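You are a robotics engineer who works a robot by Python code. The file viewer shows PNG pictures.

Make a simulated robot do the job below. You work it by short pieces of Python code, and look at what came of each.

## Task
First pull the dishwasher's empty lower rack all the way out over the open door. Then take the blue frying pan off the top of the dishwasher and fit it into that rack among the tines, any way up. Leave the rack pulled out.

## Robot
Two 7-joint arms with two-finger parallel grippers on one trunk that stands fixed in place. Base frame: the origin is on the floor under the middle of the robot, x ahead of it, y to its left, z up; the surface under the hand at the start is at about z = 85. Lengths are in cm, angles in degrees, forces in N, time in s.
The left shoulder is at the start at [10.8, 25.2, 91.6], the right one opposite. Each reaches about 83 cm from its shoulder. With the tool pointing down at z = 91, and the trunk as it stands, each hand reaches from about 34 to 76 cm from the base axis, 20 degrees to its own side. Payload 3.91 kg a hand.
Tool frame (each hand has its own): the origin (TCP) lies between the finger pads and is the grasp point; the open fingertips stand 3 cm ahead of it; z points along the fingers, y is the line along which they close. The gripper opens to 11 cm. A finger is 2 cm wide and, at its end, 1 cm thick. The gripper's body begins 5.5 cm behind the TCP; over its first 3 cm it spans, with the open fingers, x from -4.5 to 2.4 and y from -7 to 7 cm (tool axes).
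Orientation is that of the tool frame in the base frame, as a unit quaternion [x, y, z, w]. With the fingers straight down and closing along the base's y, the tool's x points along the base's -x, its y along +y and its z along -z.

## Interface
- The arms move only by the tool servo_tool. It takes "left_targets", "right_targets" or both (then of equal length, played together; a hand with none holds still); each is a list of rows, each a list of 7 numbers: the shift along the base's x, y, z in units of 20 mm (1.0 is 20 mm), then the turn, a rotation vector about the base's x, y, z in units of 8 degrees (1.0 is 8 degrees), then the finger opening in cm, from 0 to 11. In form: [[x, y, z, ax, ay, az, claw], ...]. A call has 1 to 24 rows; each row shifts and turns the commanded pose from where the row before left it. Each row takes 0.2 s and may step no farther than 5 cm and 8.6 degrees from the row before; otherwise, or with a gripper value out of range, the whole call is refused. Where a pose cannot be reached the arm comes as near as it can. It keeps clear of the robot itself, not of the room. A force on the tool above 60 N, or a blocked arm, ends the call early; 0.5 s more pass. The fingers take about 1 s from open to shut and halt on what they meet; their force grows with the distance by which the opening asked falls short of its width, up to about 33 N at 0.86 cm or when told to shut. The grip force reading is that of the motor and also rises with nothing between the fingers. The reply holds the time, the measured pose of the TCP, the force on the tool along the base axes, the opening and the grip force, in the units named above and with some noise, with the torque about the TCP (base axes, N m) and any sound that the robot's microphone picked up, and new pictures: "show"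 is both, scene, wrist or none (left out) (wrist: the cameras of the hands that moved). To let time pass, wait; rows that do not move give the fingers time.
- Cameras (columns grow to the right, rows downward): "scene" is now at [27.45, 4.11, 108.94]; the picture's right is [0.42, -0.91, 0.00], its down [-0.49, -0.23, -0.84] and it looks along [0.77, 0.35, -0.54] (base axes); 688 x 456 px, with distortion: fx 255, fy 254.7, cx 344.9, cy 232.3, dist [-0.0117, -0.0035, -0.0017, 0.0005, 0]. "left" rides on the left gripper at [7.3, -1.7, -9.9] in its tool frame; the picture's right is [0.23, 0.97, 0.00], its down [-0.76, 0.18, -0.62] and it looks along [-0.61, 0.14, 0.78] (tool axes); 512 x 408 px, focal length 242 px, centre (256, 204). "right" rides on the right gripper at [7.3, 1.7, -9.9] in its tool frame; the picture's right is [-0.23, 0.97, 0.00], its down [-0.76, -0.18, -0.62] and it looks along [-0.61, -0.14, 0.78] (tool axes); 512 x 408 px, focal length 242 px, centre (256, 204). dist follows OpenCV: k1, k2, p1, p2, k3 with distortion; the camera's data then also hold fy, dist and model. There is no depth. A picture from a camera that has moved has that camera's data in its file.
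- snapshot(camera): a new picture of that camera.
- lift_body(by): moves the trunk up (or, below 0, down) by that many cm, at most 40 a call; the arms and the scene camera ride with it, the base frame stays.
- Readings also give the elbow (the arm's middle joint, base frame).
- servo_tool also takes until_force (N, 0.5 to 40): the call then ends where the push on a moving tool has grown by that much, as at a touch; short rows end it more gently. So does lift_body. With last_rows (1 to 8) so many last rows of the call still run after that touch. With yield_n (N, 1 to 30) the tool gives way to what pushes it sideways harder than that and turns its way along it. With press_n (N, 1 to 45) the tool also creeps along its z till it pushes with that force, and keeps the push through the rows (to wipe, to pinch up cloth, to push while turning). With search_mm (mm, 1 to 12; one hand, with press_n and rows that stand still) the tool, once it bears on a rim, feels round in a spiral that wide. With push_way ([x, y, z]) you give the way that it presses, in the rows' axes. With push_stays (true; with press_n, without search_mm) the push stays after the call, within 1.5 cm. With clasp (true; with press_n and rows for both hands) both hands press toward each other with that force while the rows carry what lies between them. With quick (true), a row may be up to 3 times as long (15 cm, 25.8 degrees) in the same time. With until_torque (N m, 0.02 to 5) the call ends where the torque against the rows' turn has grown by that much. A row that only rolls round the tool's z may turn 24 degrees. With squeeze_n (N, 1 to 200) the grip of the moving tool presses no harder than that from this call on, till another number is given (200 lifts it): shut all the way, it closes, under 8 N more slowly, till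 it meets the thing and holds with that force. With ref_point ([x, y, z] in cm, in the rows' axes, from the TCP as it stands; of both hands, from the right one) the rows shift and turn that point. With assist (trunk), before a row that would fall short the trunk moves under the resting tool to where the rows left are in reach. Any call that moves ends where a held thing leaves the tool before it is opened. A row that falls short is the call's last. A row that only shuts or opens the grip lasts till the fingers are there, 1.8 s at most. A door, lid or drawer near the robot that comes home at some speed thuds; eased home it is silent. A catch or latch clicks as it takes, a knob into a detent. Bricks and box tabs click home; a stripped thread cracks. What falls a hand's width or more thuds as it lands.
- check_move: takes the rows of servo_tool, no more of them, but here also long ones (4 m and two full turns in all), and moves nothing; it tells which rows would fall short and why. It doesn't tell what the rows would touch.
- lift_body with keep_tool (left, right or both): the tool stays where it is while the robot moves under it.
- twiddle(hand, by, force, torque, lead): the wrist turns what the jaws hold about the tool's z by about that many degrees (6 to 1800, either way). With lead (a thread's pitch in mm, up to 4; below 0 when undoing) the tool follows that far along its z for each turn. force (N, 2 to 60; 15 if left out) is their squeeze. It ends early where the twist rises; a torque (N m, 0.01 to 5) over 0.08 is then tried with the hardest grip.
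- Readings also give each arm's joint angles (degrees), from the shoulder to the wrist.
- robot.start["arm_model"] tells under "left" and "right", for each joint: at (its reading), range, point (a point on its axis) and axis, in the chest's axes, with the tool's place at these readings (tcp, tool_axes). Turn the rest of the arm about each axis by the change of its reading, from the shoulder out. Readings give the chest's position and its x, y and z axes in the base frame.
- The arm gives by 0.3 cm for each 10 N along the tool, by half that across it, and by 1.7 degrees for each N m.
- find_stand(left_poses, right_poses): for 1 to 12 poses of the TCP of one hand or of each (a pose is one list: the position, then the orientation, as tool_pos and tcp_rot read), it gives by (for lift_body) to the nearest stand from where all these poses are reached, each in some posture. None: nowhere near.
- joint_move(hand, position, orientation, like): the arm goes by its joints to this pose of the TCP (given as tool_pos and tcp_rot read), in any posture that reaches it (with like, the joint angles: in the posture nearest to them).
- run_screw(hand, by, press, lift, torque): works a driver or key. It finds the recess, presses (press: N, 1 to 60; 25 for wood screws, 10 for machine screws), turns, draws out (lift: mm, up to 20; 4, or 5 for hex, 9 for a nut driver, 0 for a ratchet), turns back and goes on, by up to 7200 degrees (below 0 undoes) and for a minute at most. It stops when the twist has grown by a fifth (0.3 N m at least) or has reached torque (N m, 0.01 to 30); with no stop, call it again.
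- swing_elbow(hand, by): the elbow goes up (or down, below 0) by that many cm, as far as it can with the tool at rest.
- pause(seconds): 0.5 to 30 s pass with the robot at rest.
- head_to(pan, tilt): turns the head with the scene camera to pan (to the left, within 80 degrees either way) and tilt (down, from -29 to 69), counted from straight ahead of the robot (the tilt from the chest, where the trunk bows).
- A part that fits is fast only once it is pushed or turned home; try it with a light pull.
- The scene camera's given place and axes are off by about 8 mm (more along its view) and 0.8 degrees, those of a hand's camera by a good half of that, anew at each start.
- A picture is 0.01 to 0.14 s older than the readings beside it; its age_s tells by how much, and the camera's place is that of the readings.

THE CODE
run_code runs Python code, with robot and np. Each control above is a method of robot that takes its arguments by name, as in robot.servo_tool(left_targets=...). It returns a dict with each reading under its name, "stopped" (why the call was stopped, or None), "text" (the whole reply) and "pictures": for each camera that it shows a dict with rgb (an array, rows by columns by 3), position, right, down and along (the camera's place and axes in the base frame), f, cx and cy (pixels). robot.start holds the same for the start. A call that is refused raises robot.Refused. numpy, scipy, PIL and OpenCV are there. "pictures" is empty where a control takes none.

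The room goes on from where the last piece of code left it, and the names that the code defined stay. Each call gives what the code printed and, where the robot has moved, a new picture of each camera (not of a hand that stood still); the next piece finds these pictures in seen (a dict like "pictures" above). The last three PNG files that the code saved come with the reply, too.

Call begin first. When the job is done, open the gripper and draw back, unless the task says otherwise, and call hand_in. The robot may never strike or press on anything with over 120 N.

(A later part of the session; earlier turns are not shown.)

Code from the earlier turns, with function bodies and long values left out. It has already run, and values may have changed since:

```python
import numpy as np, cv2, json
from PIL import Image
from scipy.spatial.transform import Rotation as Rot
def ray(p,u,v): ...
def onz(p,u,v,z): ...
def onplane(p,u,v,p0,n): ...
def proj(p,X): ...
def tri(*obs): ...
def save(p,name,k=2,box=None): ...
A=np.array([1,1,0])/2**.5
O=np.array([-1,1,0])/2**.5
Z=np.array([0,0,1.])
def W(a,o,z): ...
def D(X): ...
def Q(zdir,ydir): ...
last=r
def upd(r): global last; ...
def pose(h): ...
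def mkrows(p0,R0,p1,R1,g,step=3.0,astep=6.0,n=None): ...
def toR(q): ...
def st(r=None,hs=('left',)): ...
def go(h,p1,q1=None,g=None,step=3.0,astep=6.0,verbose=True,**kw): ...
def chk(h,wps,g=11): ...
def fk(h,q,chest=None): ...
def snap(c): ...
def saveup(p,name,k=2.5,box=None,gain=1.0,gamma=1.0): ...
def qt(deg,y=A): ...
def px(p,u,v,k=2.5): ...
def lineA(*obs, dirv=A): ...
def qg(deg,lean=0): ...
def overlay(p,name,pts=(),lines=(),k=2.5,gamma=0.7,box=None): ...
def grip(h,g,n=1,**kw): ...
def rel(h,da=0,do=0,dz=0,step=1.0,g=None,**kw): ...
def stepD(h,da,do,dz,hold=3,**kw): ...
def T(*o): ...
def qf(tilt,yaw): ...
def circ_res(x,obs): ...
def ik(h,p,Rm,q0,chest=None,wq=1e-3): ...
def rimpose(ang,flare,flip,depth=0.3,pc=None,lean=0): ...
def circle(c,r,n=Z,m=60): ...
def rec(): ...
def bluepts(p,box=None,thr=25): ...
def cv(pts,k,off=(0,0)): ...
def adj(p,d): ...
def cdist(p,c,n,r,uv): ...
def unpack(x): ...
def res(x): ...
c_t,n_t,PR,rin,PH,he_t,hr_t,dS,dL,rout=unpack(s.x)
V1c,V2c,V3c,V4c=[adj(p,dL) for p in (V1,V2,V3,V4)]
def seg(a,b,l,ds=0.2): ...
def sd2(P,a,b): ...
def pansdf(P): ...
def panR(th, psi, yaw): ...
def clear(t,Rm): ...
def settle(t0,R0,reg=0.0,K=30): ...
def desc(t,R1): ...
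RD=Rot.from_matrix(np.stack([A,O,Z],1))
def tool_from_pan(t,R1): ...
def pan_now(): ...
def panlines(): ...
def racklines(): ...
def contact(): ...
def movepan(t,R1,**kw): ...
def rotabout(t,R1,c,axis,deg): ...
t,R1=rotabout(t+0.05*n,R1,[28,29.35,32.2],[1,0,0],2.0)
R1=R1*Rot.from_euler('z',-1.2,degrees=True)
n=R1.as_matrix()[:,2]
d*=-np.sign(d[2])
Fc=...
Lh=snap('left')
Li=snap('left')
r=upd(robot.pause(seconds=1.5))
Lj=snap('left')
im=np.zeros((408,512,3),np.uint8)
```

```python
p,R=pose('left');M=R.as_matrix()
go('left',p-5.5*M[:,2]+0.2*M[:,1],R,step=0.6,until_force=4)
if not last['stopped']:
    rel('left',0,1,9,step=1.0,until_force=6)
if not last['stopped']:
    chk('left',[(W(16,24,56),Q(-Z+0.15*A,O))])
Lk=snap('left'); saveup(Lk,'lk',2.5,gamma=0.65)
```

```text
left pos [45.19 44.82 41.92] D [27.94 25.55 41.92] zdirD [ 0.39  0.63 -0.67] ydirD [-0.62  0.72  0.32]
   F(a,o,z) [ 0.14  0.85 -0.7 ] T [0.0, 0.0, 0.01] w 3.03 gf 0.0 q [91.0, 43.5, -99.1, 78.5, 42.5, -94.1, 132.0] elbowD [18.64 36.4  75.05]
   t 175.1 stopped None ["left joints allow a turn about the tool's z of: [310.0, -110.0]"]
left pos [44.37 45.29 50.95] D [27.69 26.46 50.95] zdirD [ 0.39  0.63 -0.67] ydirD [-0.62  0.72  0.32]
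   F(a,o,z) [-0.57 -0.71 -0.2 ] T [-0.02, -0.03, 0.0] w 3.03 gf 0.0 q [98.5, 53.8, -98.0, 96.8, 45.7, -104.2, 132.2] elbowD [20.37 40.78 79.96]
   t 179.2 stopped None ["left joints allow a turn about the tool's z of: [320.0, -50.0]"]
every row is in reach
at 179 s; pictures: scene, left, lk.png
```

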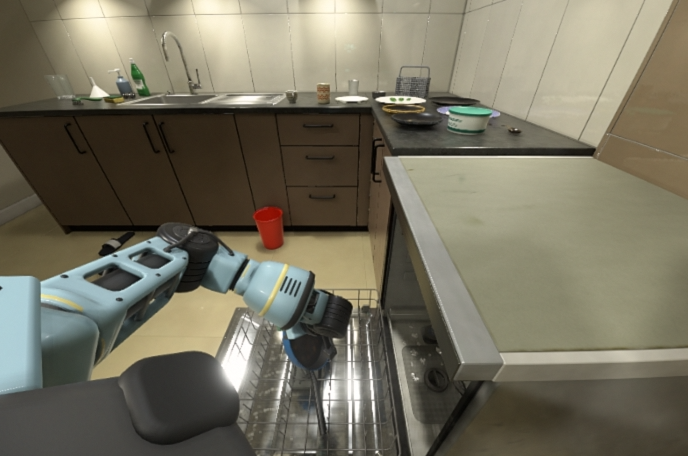

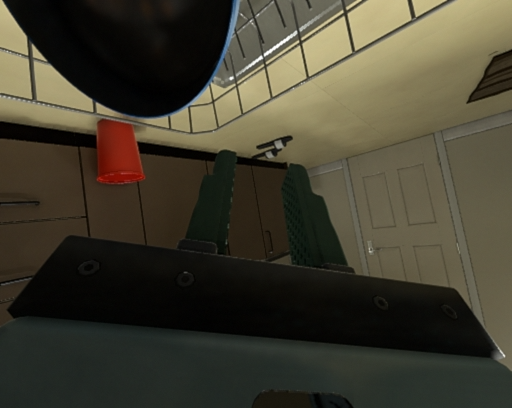

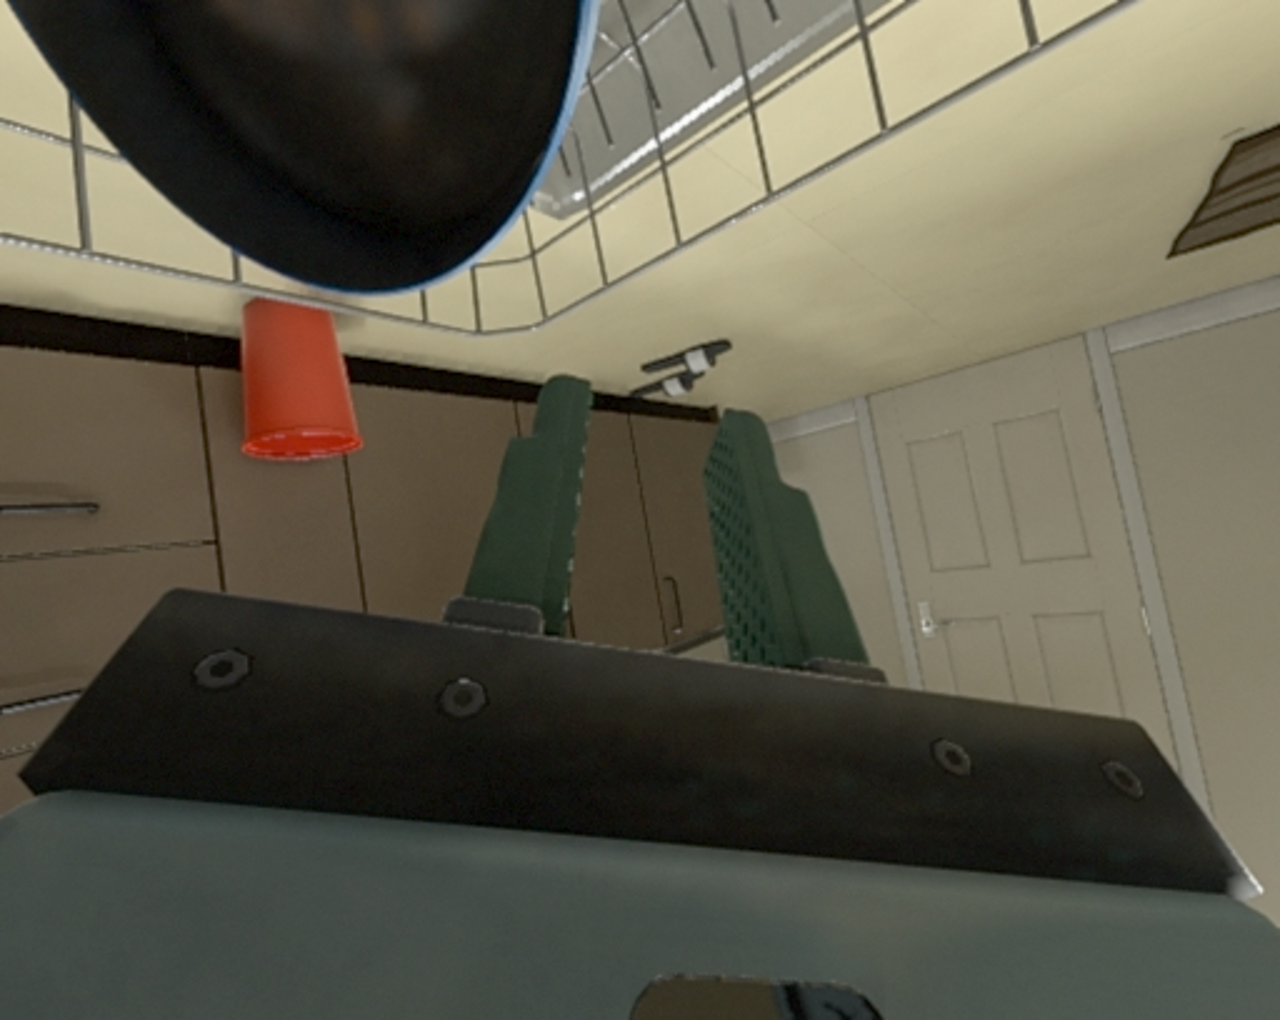

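```python
go('left',W(17,24,55),Q(-Z,O),g=11,step=2,astep=4)
V5=snap('left')
overlay(adj(V5,dL),'v5',lines=racklines(),gamma=0.7)
go('left',W(10,21,47),Q(-Z+0.1*A,O),step=2,astep=4,until_force=6)
V6=snap('left'); saveup(V6,'v6',2.5,gamma=0.7)
```

```text
left pos [38.57 36.12 55.06] D [17.1  24.08 55.06] zdirD [ 0.  0. -1.] ydirD [-0.  1.  0.]
   F(a,o,z) [-0.49 -0.07 -0.2 ] T [0.0, 0.01, -0.02] w 10.99 gf 0.1 q [96.5, 76.9, -89.2, 125.0, 64.1, -69.0, 98.0] elbowD [18.26 52.26 86.43]
   t 182.7 stopped None ["left joints allow a turn about the tool's z of: [270.0, -70.0]"]
left pos [35.65 28.96 47.12] D [ 9.98 21.08 47.12] zdirD [ 0.09 -0.01 -1.  ] ydirD [ 0.01  1.   -0.01]
   F(a,o,z) [ 1.13 -0.28  0.3 ] T [0.01, 0.0, 0.01] w 10.99 gf 0.0 q [89.6, 62.3, -98.5, 124.2, 41.4, -69.1, 119.4] elbowD [19.22 46.47 79.89]
   t 187.5 stopped None ["left joints allow a turn about the tool's z of: [310.0, -60.0]"]
at 188 s; pictures: scene, left, v5.png, v6.png
```

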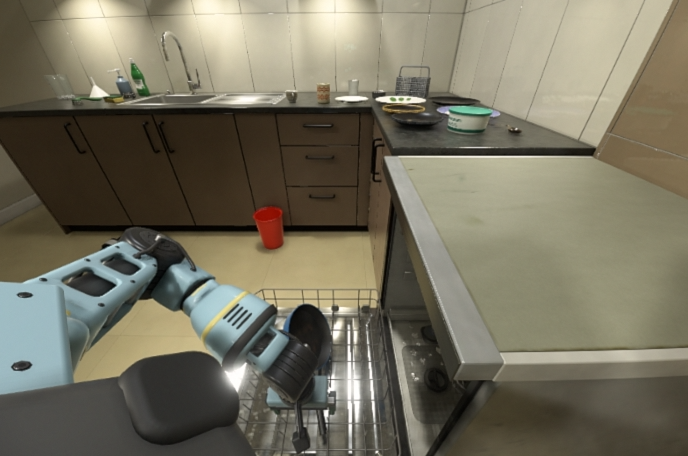

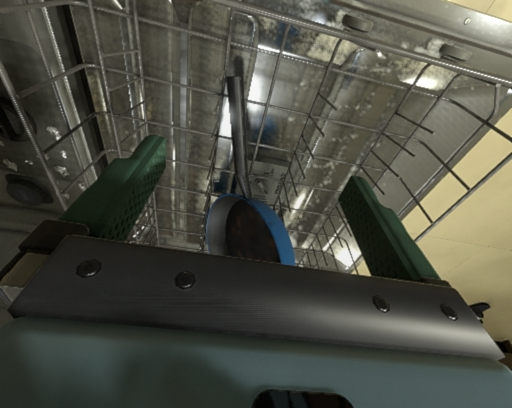

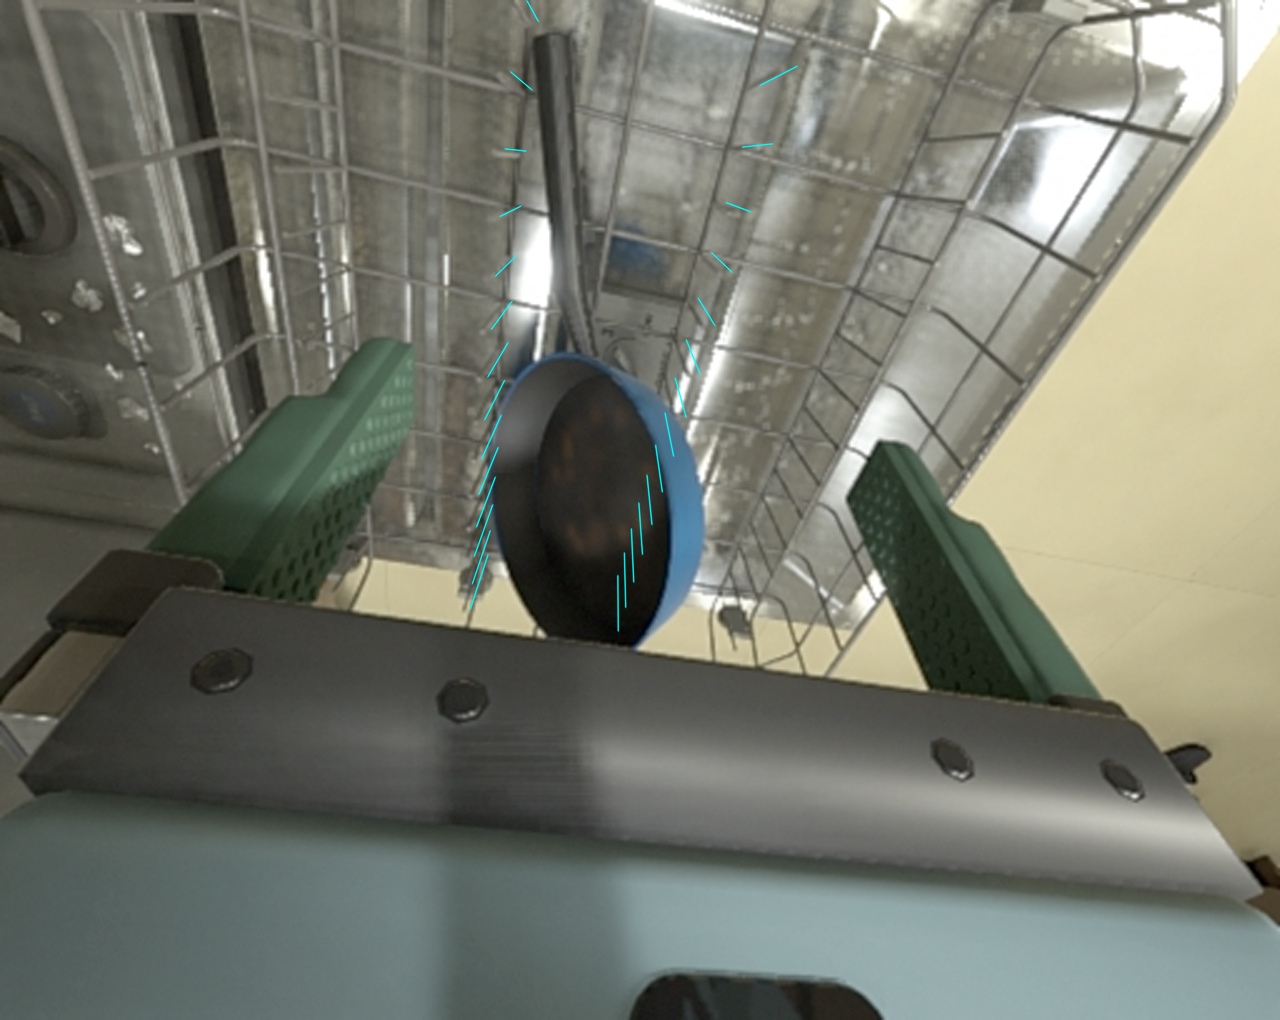

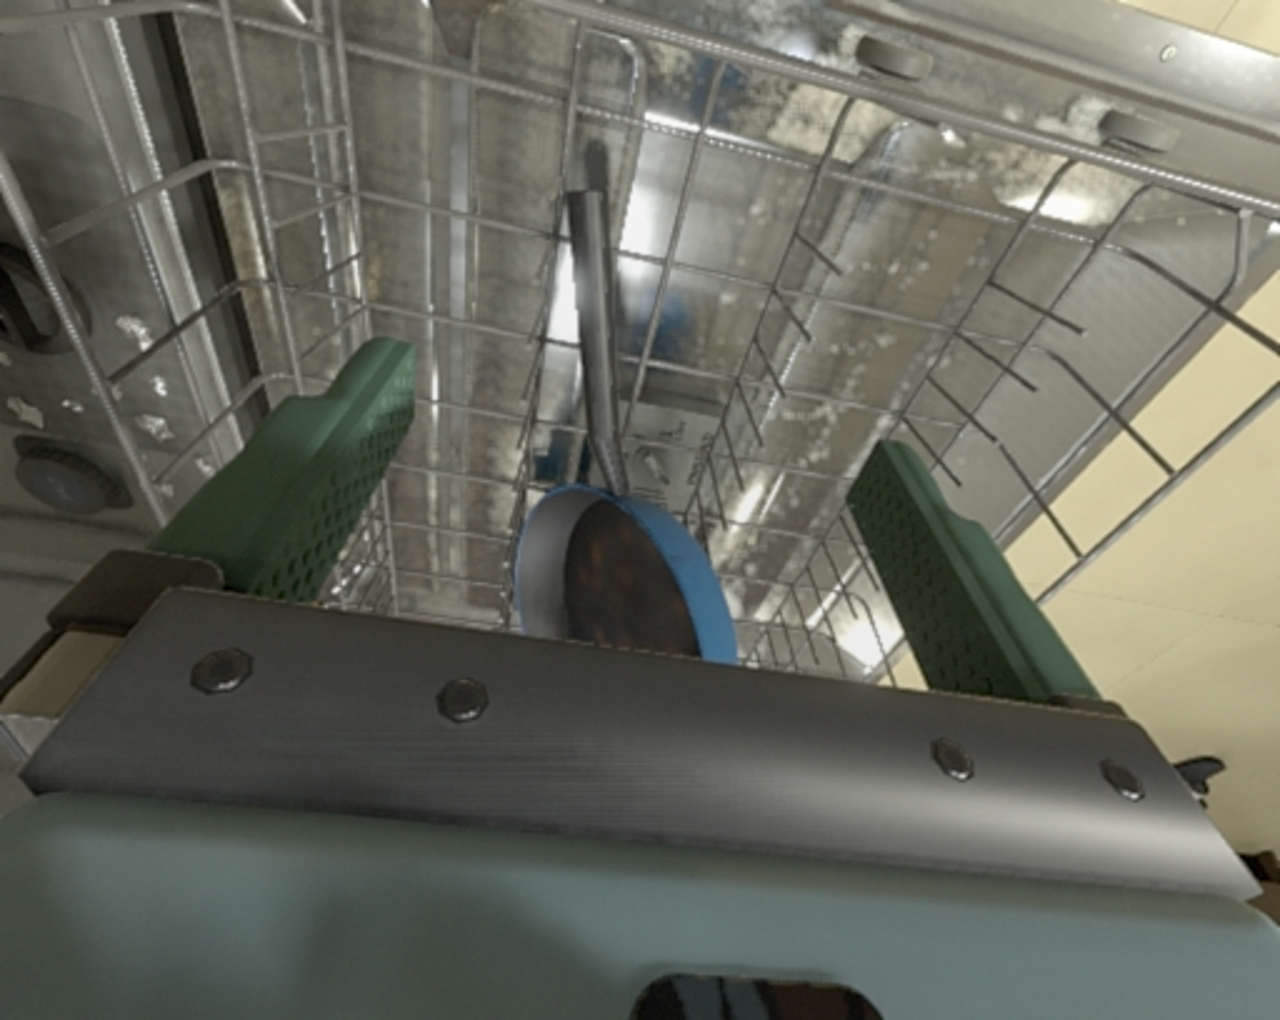

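```python
V5c,V6c=adj(V5,dL),adj(V6,dL)
for a,b in (((1103,286),(1096,275)),((1031,391),(1024,381)),((1200,154),(1190,140))):
    print(D(onz(*px(V1c,*a),34.5)),D(onz(*px(V5c,*b),34.5)))
print('handle end',T((V5c,552,35),(V6c,585,192)))
print('handle root',T((V5c,587,352),(V6c,618,492)))
def qpush(): return Q(-Z,O)
chk('left',[(W(22,34,54),qpush()),(W(28.9,44,48),qpush()),(W(28.9,44,35.3),qpush()),(W(28.9,47.5,35.3),qpush())],g=0)
```

```text
[14.27 46.79 34.5 ] [14.33 46.3  34.5 ]
[20.19 46.94 34.5 ] [20.18 46.37 34.5 ]
[ 8.38 46.92 34.5 ] [ 8.48 46.32 34.5 ]
handle end (array([11.55, 17.94, 24.51]), [0.03, 0.03])
handle root (array([26.57, 22.68, 28.76]), [0.01, 0.01])
every row is in reach
at 188 s; pictures: scene
```

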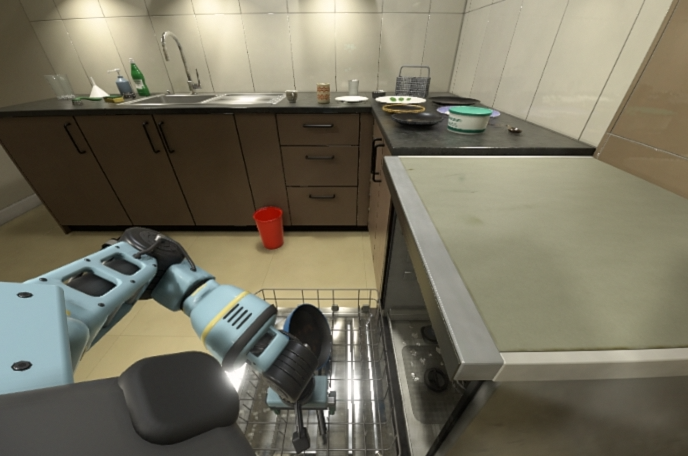

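```python
go('left',W(14,26,54),qpush(),g=11,step=2,astep=4,verbose=False)
go('left',W(28.9,43.8,52),qpush(),g=0,step=2,astep=4)
go('left',W(28.9,43.8,41),qpush(),step=1.0,until_force=4)
V7=snap('left'); overlay(adj(V7,dL),'v7',pts=[W(28.9,43.8,32.6)],lines=[np.array([W(15,46.9,34.5),W(50,46.9,34.5)])],gamma=0.7)
```

```text
left pos [33.11 58.73 51.88] D [29.23 43.93 51.88] zdirD [-0.01  0.   -1.  ] ydirD [0. 1. 0.]
   F(a,o,z) [-0.42 -0.28  0.  ] T [-0.01, -0.03, -0.02] w 0.02 gf 26.2 q [88.0, 94.9, -91.0, 100.3, 85.2, -47.5, 52.0] elbowD [13.5  59.77 91.85]
   t 191.7 stopped None ["left joints allow a turn about the tool's z of: [220.0, -120.0]"]
left pos [33.08 58.19 41.11] D [28.83 43.56 41.11] zdirD [ 0.    0.01 -1.  ] ydirD [0.   1.   0.01]
   F(a,o,z) [-0.49 -0.35 -1.1 ] T [0.02, 0.04, -0.03] w 0.02 gf 25.4 q [79.2, 80.9, -94.8, 85.4, 84.0, -34.7, 53.1] elbowD [15.99 55.9  85.38]
   t 196.5 stopped None ["left joints allow a turn about the tool's z of: [220.0, -110.0]"]
at 197 s; pictures: scene, left, v7.png
```

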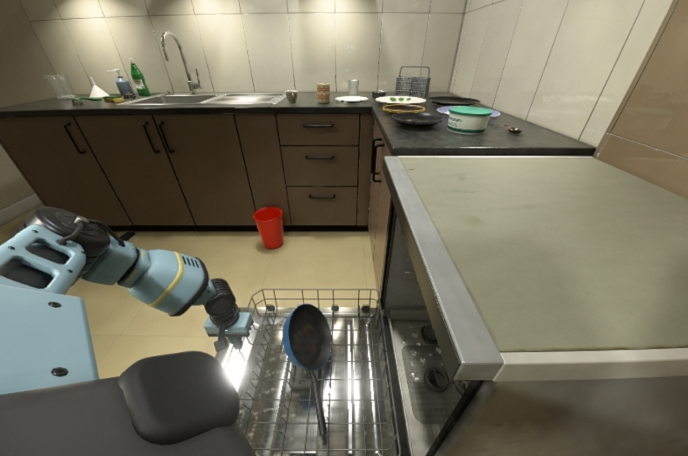

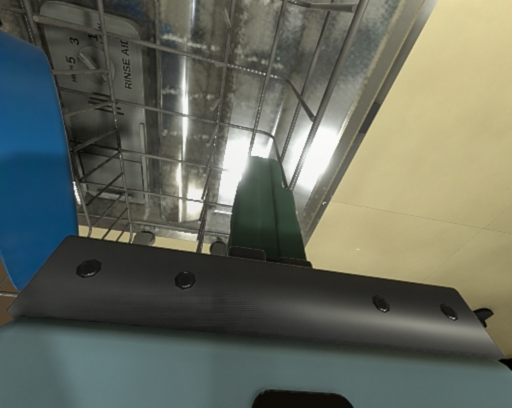

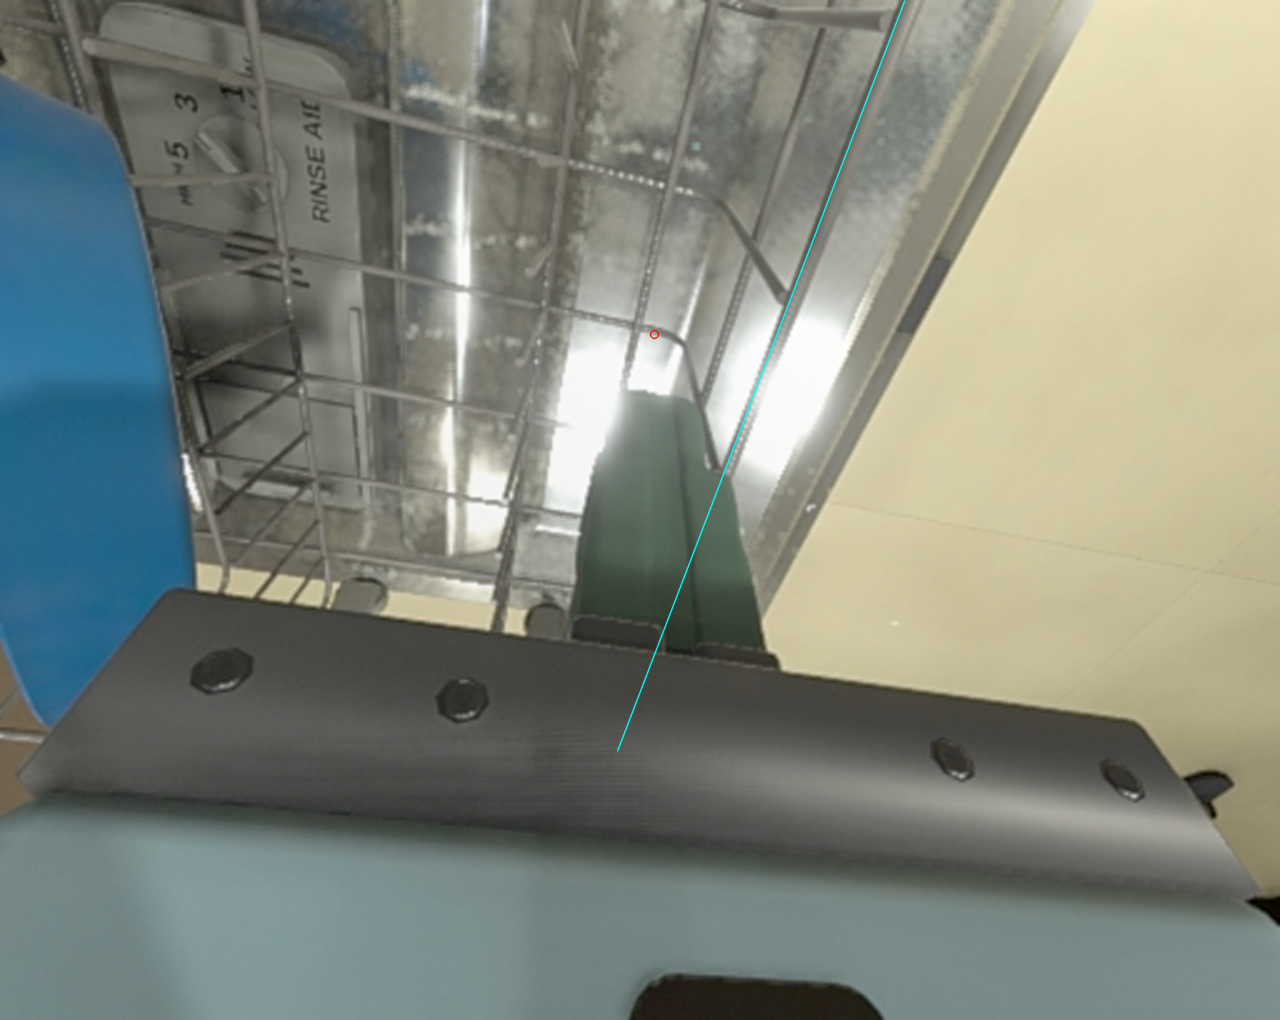

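```python
r=go('left',W(28.9,44.3,36.3),qpush(),step=0.5,until_force=4)
if not r['stopped']:
    r=rel('left',0,1.0,0,step=0.2,until_force=2)
    for i in range(12):
        F=stepD('left',0,0.2,0)
        if F[1]<-8.5: break
```

```text
left pos [32.69 58.96 36.24] D [29.1  44.39 36.24] zdirD [ 0.  0. -1.] ydirD [-0.01  1.    0.  ]
   F(a,o,z) [-0.14  0.42 -0.1 ] T [0.01, 0.02, -0.02] w 0.02 gf 25.8 q [74.4, 73.8, -94.7, 74.5, 89.7, -29.9, 47.2] elbowD [16.21 53.12 82.  ]
   t 199.0 stopped None ["left joints allow a turn about the tool's z of: [220.0, -120.0]"]
left pos [31.9  59.64 36.26] D [29.02 45.42 36.26] zdirD [ 0.  0. -1.] ydirD [-0.01  1.    0.  ]
   F(a,o,z) [ 0.35  0.21 -0.9 ] T [-0.01, -0.04, 0.0] w 0.02 gf 25.3 q [73.4, 74.5, -94.5, 74.4, 91.1, -29.0, 45.5] elbowD [16.16 54.07 82.04]
   t 200.5 stopped None ["left joints allow a turn about the tool's z of: [210.0, -120.0]"]
D [28.94 45.62 36.32] F [ 0.71 -0.42  0.2 ] T [0.0, -0.01, 0.0] w 0.02 None []
D [29.1  45.81 36.25] F [-0.92 -1.06  0.  ] T [0.01, -0.02, 0.01] w 0.02 None []
D [29.03 45.86 36.19] F [-0.42 -1.98  0.2 ] T [-0.08, -0.05, -0.06] w 0.02 None []
D [28.96 46.12 36.16] F [ 1.77 -2.47 -0.8 ] T [-0.04, -0.06, -0.07] w 0.02 None []
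D [29.06 46.25 36.21] F [ 2.26 -3.68 -0.9 ] T [-0.02, -0.03, -0.06] w 0.02 None []
D [29.08 46.35 36.2 ] F [-0.64 -2.9   0.1 ] T [-0.07, -0.09, -0.05] w 0.02 None []
D [29.08 46.36 36.21] F [-0.21 -6.86 -1.  ] T [-0.16, -0.06, -0.02] w 0.02 None []
D [29.08 46.38 36.21] F [ 0.28 -8.63 -2.8 ] T [-0.15, -0.14, -0.06] w 0.02 None []
at 208 s; pictures: scene, left
```

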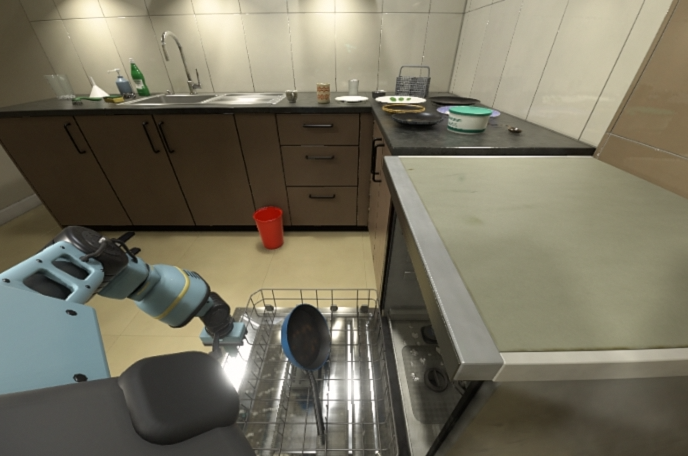

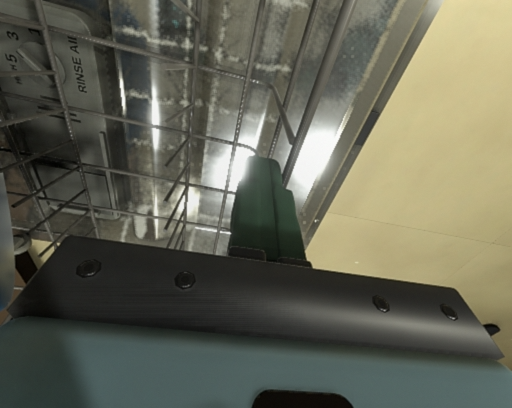

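```python
stepD('left',0,-0.6,0,hold=2)
stepD('left',0,-1.2,0,hold=2)
rel('left',0,0,15,step=1.5)
go('left',W(17,24,55),Q(-Z,O),g=11,step=2,astep=4)
V8=snap('left');V8c=adj(V8,dL)
overlay(V8c,'v8',lines=racklines(),gamma=0.7)
go('left',W(32,46,72),Q(-Z,O),g=11,step=2.5,astep=4)
Sa=snap('scene')
r=upd(robot.pause(seconds=8)); st(r,('left','right'))
Sb=snap('scene'); saveup(Sb,'final',6,box=(233,266,417,456),gamma=0.7)
ma,mb=bluepts(Sa,(270,295,345,380),thr=10),bluepts(Sb,(270,295,345,380),thr=10)
print(np.argwhere(ma).mean(0),np.argwhere(mb).mean(0),ma.sum(),mb.sum())
```

```text
D [29.09 46.34 36.21] F [ 1.27 -3.11 -1.2 ] T [-0.05, -0.04, 0.01] w 0.02 None []
D [28.99 45.25 36.24] F [-0.64 -0.78  0.7 ] T [0.0, 0.01, 0.01] w 0.02 None []
left pos [32.15 59.37 51.36] D [29.01 45.06 51.36] zdirD [ 0.  0. -1.] ydirD [-0.01  1.    0.  ]
   F(a,o,z) [0.71 0.57 0.1 ] T [0.03, 0.05, 0.01] w 0.02 gf 25.8 q [83.4, 95.7, -88.7, 99.9, 85.6, -44.7, 51.6] elbowD [13.14 60.09 92.16]
   t 211.6 stopped None ["left joints allow a turn about the tool's z of: [220.0, -120.0]"]
left pos [38.62 35.96 54.95] D [17.03 23.93 54.95] zdirD [-0.  0. -1.] ydirD [-0.  1.  0.]
   F(a,o,z) [-0.49 -0.64 -0.2 ] T [-0.03, 0.01, 0.01] w 10.97 gf 0.1 q [94.3, 76.9, -86.3, 125.4, 64.3, -69.9, 97.8] elbowD [18.29 52.45 85.69]
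   t 214.6 stopped None ["left joints allow a turn about the tool's z of: [270.0, -70.0]"]
left pos [33.56 62.17 71.92] D [31.98 46.04 71.92] zdirD [-0.   -0.01 -1.  ] ydirD [ 0.    1.   -0.01]
   F(a,o,z) [ 0.07  0.21 -0.2 ] T [-0.02, 0.01, -0.01] w 10.97 gf 0.0 q [101.7, 109.8, -72.9, 105.7, 96.7, -78.0, 41.5] elbowD [ 7.12 63.63 96.76]
   t 217.6 stopped None ["left joints allow a turn about the tool's z of: [210.0, -130.0]"]
left pos [33.59 62.12 71.88] D [31.97 45.98 71.88] zdirD [-0. -0. -1.] ydirD [ 0.  1. -0.]
   F(a,o,z) [-0.14  0.42 -0.2 ] T [-0.06, -0.01, 0.0] w 10.97 gf 0.0 q [101.6, 109.8, -72.8, 105.8, 96.6, -77.9, 41.7] elbowD [ 7.12 63.63 96.76]
right pos [ 53.96 -25.76 104.06] D [-15.77 -30.56 104.06] zdirD [ 0.26 -0.22 -0.94] ydirD [ 0.65  0.76 -0.  ]
   F(a,o,z) [-0.71 -1.27  0.3 ] T [0.03, 0.0, -0.03] w 10.96 gf 0.1 q [161.6, 46.3, -79.5, 95.5, -78.6, 106.8, -132.5] elbowD [-46.39 -30.25 105.78]
   t 225.6 stopped None []
[339.75 286.3 ] [339.72 286.34] 320 318
at 226 s; pictures: scene, left, v8.png, final.png
```

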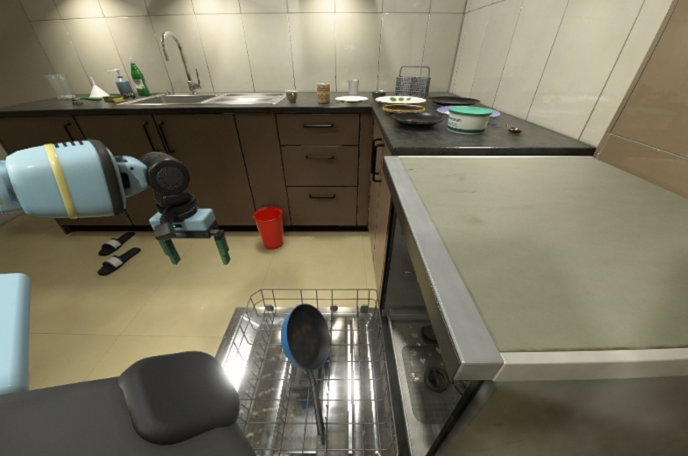

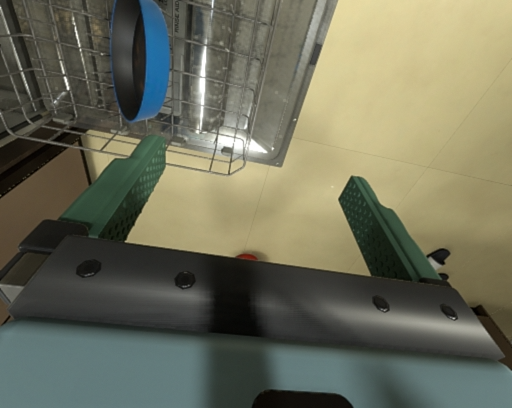

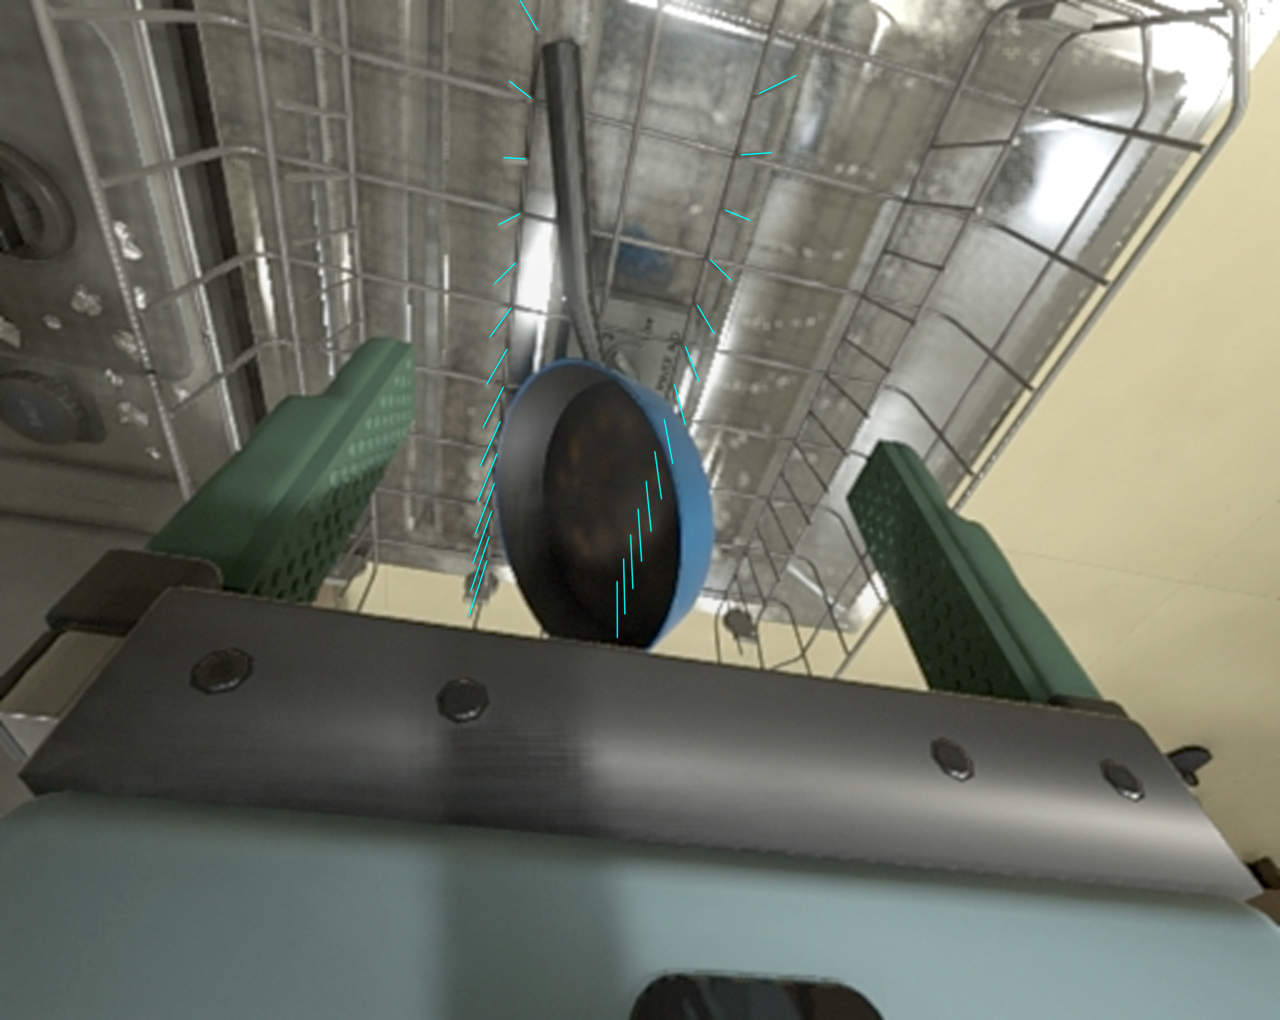

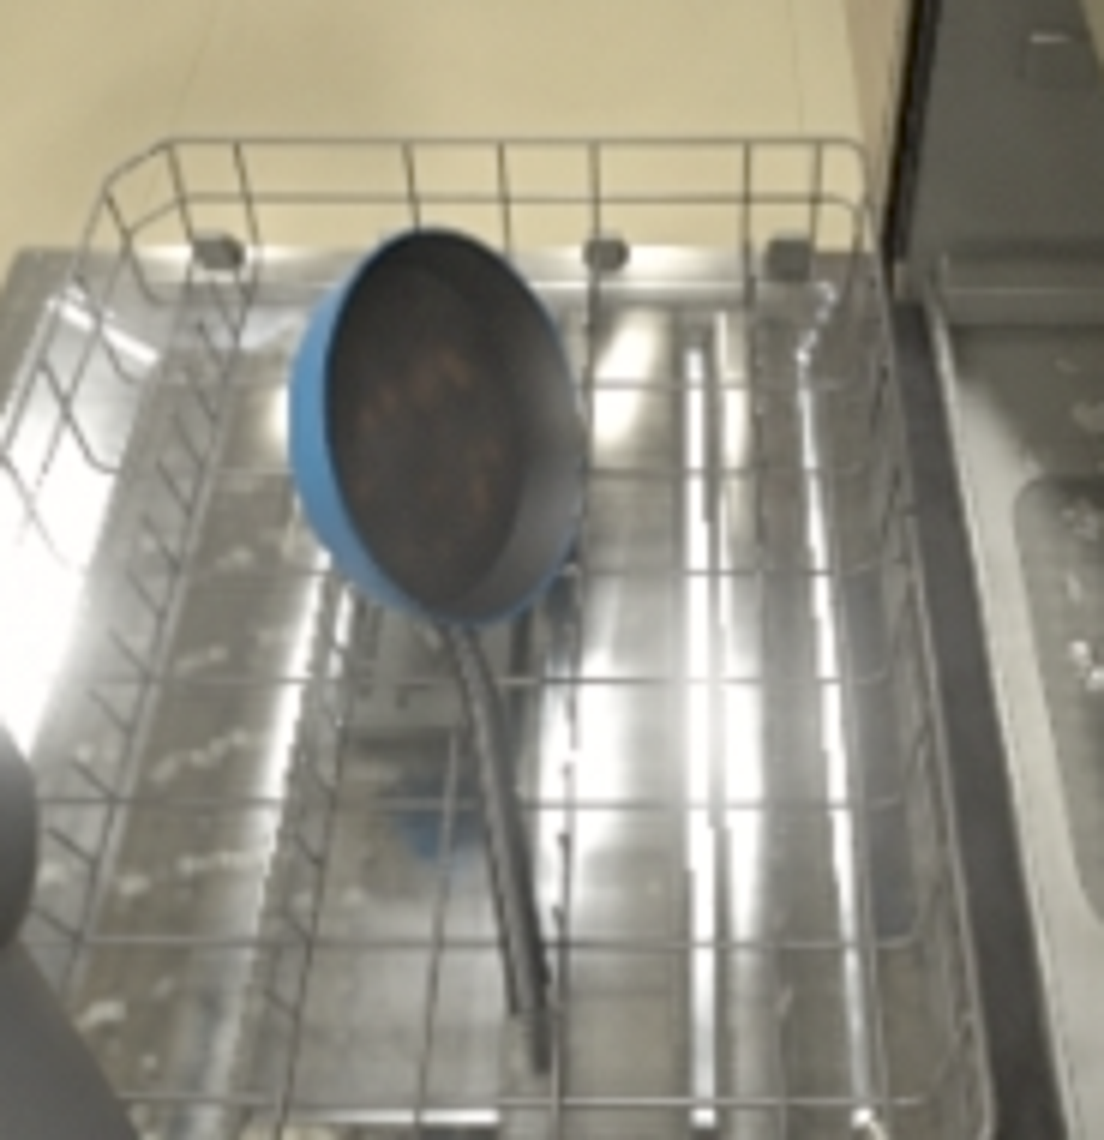

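Request:
hand_in()

```text
Handed in.
```

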